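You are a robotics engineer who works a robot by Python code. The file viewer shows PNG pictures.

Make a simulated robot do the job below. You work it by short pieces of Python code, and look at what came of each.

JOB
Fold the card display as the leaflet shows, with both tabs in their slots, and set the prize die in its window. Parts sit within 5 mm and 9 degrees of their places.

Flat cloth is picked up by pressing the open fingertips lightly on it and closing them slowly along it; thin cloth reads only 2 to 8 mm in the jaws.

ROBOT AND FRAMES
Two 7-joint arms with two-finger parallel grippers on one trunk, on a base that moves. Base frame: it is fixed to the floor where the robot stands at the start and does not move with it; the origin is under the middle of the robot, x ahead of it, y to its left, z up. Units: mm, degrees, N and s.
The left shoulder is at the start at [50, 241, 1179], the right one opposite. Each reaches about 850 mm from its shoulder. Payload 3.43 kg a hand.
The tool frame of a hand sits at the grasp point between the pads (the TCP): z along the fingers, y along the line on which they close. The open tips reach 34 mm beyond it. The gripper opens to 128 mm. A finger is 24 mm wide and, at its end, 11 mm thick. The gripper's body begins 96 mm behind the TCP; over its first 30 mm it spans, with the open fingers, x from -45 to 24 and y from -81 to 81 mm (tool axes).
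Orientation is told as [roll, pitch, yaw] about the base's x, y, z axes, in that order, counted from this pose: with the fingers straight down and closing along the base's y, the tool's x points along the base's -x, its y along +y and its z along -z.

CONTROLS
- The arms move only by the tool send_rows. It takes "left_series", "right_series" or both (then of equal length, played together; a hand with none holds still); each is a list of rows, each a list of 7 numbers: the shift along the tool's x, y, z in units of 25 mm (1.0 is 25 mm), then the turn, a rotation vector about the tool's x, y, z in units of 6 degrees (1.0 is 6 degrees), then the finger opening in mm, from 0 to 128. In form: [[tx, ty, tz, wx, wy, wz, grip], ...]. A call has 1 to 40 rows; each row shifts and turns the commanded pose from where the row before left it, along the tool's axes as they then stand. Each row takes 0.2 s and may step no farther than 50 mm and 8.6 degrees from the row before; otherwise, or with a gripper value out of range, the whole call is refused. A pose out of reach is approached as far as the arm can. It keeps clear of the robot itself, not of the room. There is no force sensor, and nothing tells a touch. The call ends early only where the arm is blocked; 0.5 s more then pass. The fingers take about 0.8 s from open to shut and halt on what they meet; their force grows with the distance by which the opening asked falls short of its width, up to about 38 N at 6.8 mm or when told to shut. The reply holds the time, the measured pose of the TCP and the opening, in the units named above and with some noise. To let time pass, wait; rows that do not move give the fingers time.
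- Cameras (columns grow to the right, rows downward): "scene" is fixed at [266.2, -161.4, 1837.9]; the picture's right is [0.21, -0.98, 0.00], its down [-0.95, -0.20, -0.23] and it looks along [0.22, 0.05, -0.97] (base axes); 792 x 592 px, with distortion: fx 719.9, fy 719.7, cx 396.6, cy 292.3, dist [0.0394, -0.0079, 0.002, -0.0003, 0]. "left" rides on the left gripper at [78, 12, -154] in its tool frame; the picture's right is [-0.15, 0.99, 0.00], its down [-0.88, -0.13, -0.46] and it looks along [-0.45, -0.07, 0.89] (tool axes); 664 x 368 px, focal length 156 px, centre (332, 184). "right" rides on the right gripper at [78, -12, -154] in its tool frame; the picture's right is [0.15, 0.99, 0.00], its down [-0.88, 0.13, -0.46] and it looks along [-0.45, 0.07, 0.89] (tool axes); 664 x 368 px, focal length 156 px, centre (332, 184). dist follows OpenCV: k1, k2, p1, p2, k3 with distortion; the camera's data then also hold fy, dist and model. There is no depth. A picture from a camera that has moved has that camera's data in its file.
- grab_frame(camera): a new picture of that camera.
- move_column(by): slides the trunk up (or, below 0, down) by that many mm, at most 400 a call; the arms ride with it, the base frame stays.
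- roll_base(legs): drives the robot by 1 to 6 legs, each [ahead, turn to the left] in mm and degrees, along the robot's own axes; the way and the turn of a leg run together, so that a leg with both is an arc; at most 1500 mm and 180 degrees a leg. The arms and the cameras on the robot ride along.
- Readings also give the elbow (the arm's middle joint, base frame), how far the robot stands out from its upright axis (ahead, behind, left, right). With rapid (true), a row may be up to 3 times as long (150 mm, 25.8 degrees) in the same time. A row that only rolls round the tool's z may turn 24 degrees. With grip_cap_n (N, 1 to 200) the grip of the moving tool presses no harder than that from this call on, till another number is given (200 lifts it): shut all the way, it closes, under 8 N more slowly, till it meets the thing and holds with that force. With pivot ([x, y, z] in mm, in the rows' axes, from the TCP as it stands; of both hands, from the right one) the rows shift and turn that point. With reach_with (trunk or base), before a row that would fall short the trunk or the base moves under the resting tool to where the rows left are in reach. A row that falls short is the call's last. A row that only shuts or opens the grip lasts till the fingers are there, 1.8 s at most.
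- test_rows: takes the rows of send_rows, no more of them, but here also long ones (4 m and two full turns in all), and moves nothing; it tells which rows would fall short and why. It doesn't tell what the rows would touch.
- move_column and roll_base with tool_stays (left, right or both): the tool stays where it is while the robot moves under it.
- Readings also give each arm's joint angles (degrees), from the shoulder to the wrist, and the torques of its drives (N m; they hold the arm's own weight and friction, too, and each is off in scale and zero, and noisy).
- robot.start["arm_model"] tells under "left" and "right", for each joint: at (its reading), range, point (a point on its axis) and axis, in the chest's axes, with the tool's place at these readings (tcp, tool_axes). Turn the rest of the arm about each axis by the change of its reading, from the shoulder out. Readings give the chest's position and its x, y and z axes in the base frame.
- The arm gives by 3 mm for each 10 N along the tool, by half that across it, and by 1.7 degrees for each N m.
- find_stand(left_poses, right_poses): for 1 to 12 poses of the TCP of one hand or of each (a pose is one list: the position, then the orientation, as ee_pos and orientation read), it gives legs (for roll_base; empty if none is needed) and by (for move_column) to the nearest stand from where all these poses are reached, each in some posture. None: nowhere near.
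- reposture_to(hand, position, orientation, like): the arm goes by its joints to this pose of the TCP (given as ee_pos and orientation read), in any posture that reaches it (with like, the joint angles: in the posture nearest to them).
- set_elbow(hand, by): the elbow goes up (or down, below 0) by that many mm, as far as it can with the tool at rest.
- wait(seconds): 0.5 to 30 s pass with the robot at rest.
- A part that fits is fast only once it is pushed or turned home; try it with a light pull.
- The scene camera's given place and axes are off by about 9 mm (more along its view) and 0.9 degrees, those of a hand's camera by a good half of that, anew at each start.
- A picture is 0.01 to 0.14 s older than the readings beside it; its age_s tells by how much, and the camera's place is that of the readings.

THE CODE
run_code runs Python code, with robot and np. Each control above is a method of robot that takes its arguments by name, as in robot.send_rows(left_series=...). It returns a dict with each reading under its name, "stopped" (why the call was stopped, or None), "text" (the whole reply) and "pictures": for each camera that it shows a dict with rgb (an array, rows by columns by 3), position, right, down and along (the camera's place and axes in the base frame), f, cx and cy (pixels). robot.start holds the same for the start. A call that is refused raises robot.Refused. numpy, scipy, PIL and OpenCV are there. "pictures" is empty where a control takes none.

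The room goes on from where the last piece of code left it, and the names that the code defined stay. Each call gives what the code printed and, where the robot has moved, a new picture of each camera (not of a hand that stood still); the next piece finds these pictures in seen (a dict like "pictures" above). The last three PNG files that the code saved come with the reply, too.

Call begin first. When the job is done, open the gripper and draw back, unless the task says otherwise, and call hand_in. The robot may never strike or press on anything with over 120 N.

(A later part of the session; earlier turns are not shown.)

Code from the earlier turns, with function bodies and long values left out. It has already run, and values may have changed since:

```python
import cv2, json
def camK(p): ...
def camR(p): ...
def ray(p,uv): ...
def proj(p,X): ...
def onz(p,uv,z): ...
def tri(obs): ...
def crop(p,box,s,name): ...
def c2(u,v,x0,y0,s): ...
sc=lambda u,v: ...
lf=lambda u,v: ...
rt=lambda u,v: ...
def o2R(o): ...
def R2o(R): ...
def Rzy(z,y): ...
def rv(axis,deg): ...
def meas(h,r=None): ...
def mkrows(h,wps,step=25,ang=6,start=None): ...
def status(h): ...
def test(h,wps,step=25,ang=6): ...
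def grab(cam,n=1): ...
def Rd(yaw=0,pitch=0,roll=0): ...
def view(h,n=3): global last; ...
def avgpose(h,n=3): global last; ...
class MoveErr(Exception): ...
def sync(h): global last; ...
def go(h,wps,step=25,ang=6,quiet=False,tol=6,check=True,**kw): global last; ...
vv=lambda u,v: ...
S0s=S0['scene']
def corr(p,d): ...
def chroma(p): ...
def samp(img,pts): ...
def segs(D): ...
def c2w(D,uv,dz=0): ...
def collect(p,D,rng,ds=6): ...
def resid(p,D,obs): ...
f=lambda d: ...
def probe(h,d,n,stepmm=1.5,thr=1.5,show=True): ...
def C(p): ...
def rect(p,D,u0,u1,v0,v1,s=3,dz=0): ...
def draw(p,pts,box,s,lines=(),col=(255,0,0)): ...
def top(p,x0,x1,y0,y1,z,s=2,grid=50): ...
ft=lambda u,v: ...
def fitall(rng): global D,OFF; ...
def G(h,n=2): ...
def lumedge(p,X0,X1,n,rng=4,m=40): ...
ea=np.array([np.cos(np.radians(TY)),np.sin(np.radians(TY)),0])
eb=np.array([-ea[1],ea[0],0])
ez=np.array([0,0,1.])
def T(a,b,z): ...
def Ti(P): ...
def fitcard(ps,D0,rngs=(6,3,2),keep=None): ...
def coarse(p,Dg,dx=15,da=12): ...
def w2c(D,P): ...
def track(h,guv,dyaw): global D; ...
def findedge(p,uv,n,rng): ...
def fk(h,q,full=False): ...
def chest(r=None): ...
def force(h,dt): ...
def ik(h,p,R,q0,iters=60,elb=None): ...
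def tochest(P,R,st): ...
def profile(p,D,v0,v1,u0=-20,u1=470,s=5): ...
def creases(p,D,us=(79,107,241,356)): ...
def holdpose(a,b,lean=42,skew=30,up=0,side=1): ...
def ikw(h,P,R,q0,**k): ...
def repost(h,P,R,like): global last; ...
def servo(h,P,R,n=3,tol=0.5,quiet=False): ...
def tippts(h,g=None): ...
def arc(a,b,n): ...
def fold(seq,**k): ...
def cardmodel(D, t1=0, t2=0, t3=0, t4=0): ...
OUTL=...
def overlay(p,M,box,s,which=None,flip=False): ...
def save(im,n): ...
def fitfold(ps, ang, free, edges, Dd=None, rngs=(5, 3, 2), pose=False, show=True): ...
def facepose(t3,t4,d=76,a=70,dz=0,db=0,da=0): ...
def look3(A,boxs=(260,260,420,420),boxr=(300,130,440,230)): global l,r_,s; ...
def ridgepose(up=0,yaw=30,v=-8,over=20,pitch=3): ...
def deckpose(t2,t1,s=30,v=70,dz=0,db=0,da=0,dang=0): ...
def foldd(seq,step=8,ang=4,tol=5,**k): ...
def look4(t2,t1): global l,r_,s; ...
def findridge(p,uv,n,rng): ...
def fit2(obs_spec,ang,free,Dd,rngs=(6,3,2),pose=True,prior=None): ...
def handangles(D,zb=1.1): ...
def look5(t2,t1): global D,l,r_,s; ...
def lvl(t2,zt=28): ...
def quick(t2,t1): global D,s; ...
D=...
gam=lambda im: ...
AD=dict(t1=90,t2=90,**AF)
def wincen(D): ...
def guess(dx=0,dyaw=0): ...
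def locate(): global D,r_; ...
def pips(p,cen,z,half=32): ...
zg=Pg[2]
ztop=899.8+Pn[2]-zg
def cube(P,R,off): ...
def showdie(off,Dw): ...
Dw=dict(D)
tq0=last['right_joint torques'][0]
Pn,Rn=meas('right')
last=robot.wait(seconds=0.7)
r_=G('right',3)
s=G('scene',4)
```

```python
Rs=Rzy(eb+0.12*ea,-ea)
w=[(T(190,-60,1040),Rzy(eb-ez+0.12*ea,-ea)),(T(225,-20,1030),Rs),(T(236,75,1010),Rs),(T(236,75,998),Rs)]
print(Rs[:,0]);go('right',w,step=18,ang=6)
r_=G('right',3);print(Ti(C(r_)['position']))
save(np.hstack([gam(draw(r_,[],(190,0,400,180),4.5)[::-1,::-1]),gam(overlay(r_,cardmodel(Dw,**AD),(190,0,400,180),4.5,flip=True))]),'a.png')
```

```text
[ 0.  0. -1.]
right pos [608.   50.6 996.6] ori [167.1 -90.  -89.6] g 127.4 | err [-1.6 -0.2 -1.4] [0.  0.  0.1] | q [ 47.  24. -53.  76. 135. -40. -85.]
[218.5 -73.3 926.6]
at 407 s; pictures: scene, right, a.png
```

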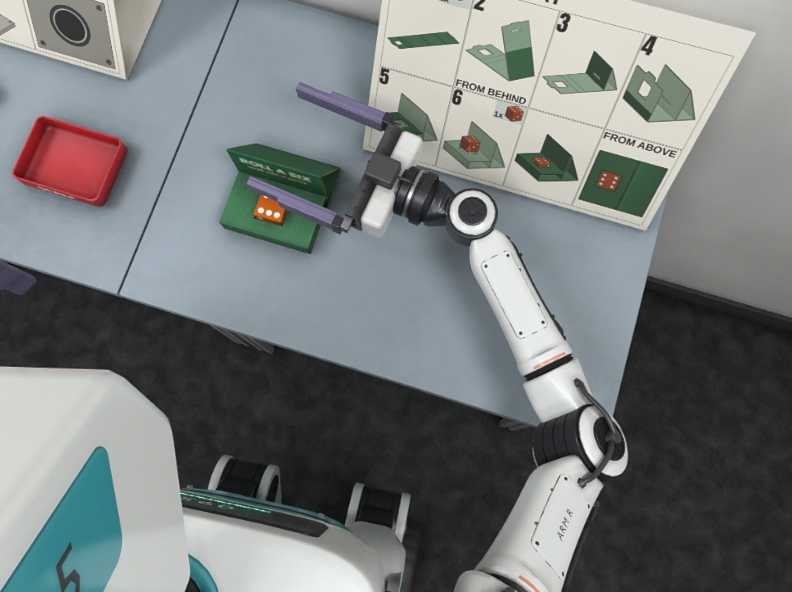

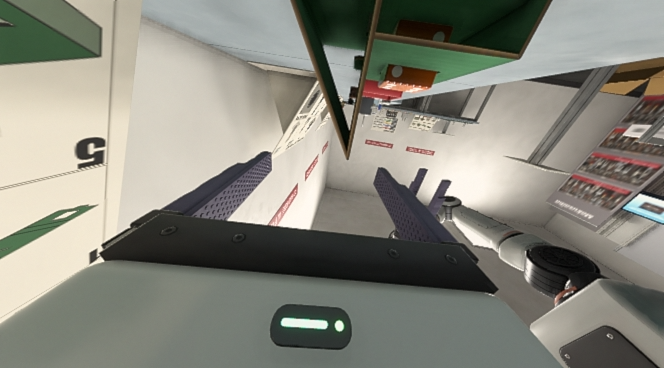

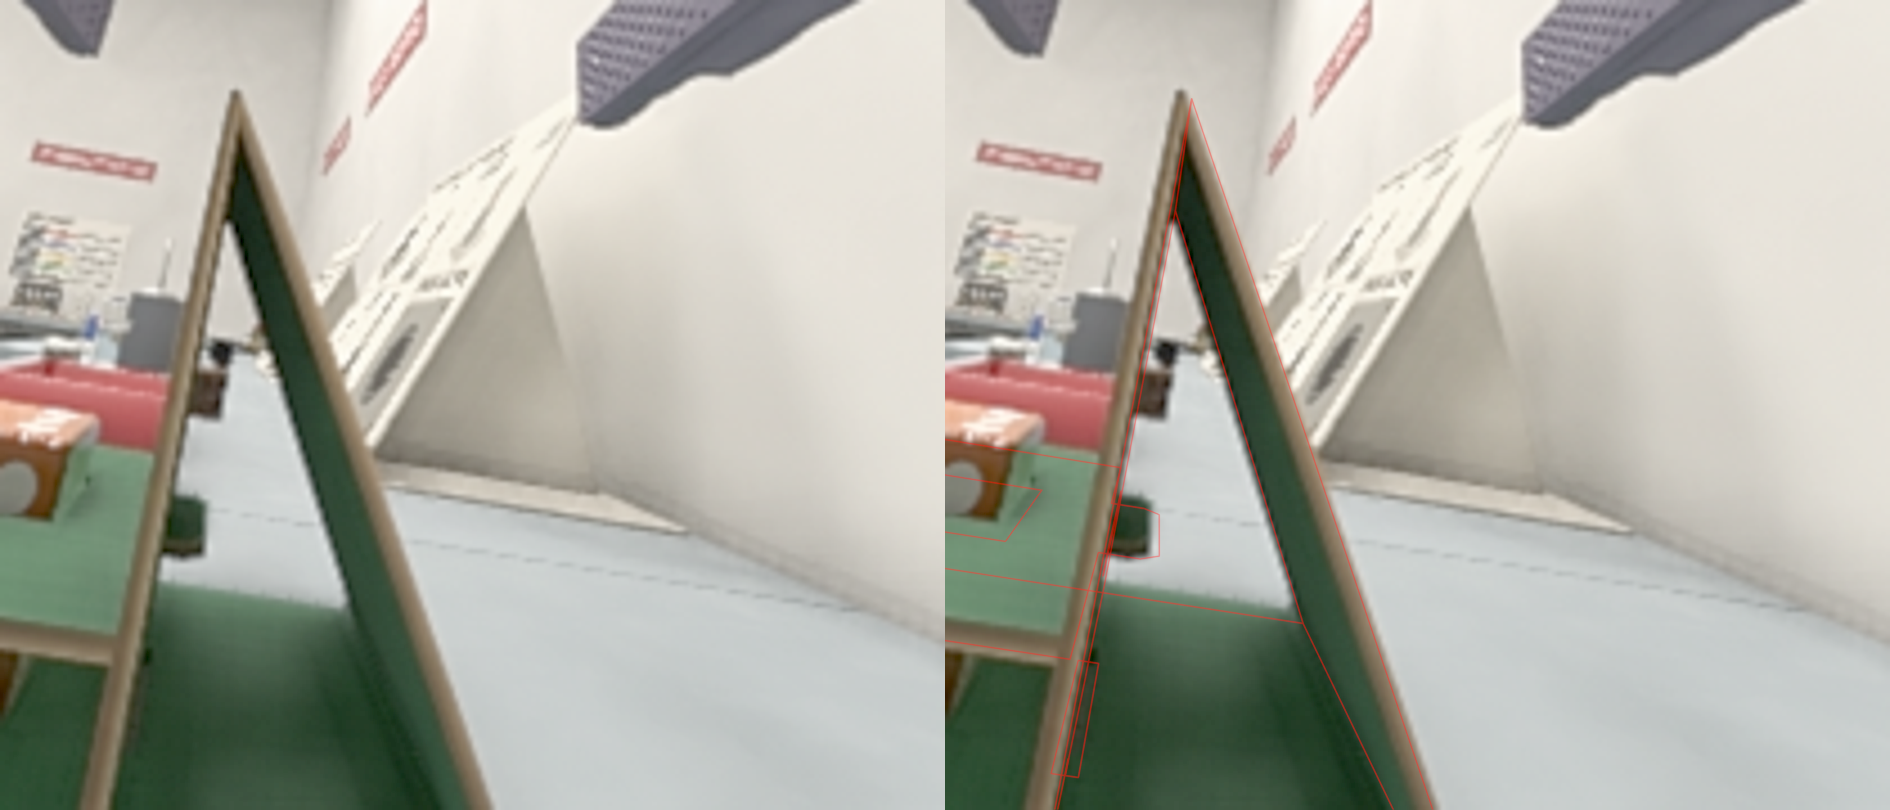

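```python
go('right',[(T(236,75,1012),Rs),(T(222,-30,1035),Rs),(T(170,-80,1050),Rzy(eb-ez+0.12*ea,-ea)),([400,-300,1080],Rd(40,0))],step=18,ang=6)
go('left',[(None,None,128)])
last=robot.wait(seconds=25)
s2=G('scene',4);pips(s2,(554,89),902.3)
def shift(a,b,box):
    A_=a['rgb'][box[1]:box[3],box[0]:box[2]].astype(np.float32).mean(2);B_=b['rgb'][box[1]:box[3],box[0]:box[2]].astype(np.float32).mean(2)
    return np.round(cv2.phaseCorrelate(A_,B_,cv2.createHanningWindow(A_.shape[::-1],cv2.CV_32F))[0],2)
print('display',shift(s,s2,(210,130,350,260)),'tray',shift(S0s,s2,(10,110,130,210)),'leaflet',shift(S0s,s2,(380,10,700,170)),'other leaflet',shift(S0s,s2,(0,0,140,70)))
save(draw(s2,[],(200,120,360,270),6),'a.png')
```

```text
right pos [ 399.2 -300.7 1080.7] ori [ 0.1  0.1 40.2] g 127.4 | err [-0.8 -0.7  0.7] [0.  0.1 0.2] | q [ 100.   68.  -75.  120.  106. -109.   15.]
left pos [ 377.4  330.4 1079.3] ori [  0.   0. -30.] g 127.8 | err [-2.6  0.4 -0.7] [0. 0. 0.] | q [ 119.   76.  -96.  122.  109. -105.   19.]
6 die [553.8  89.2] yaw(mod 90) -5.4 r 16.5
display [-0.   0.5] tray [-0. -0.] leaflet [-0. -0.] other leaflet [0. 0.]
at 441 s; pictures: scene, right, left, a.png
```

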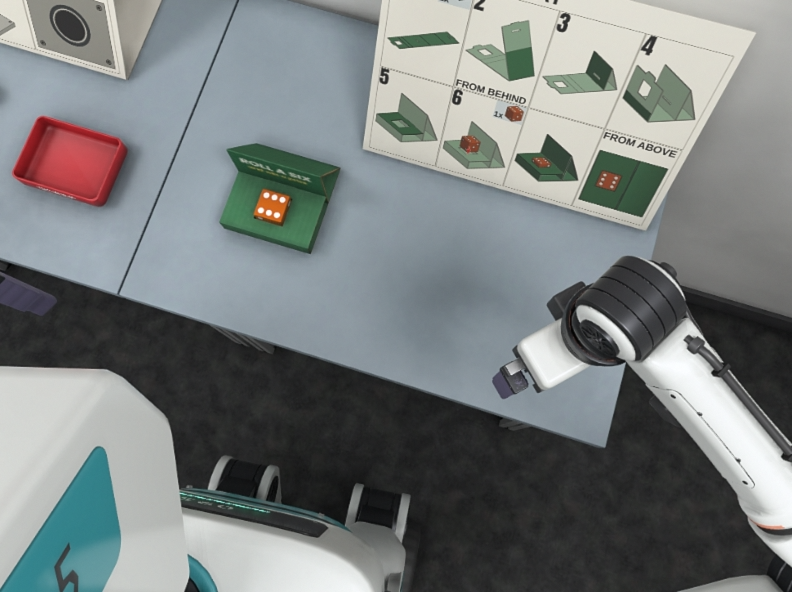

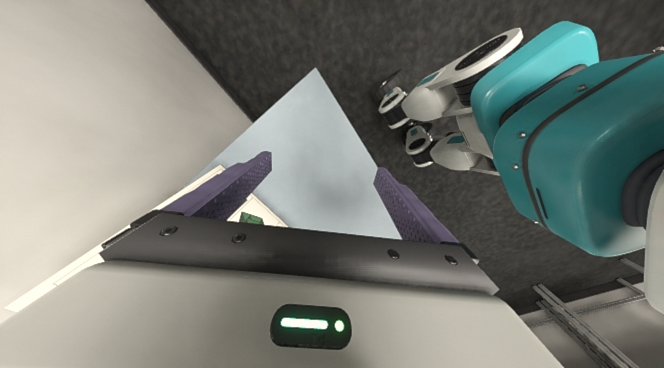

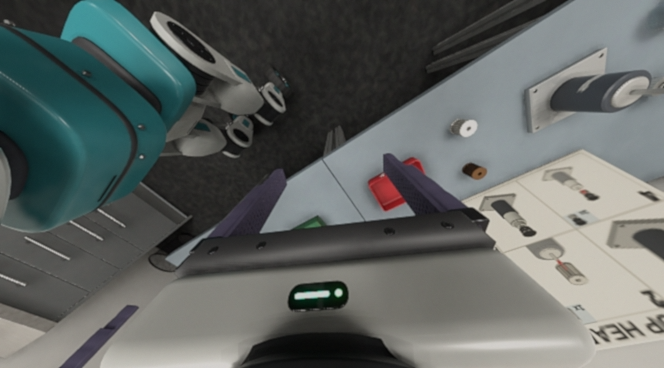

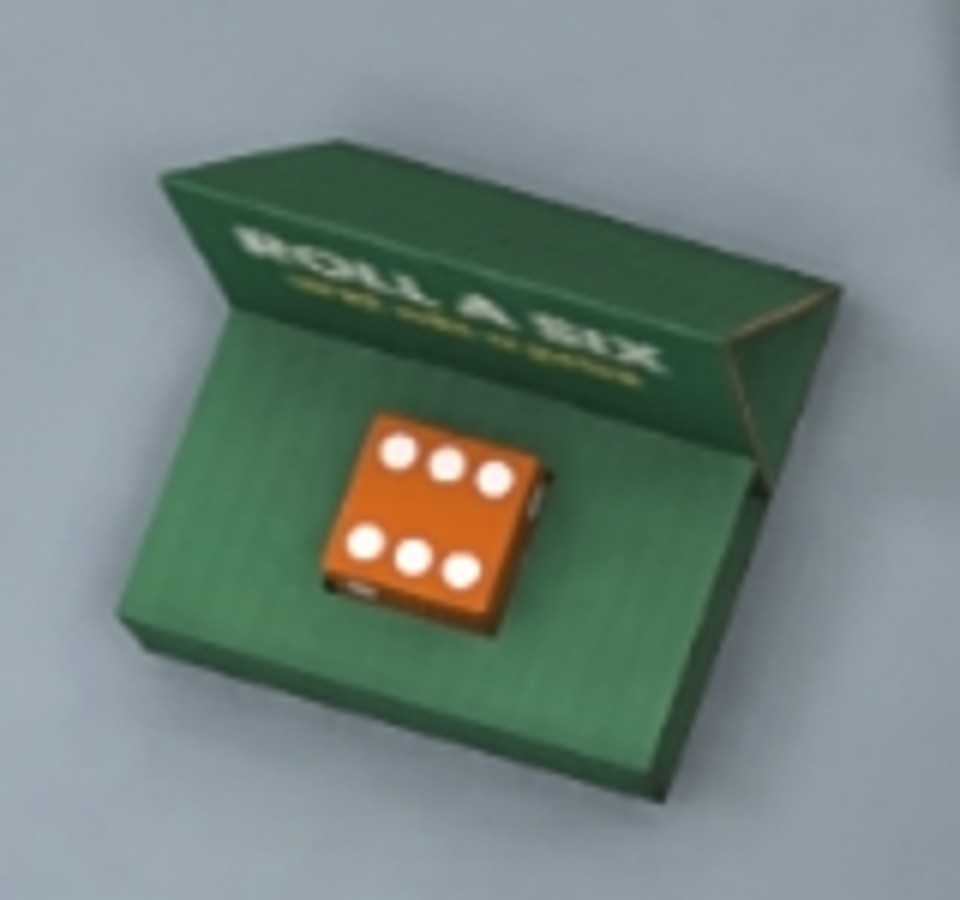

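Request:
hand_in()

```text
Handed in.
```

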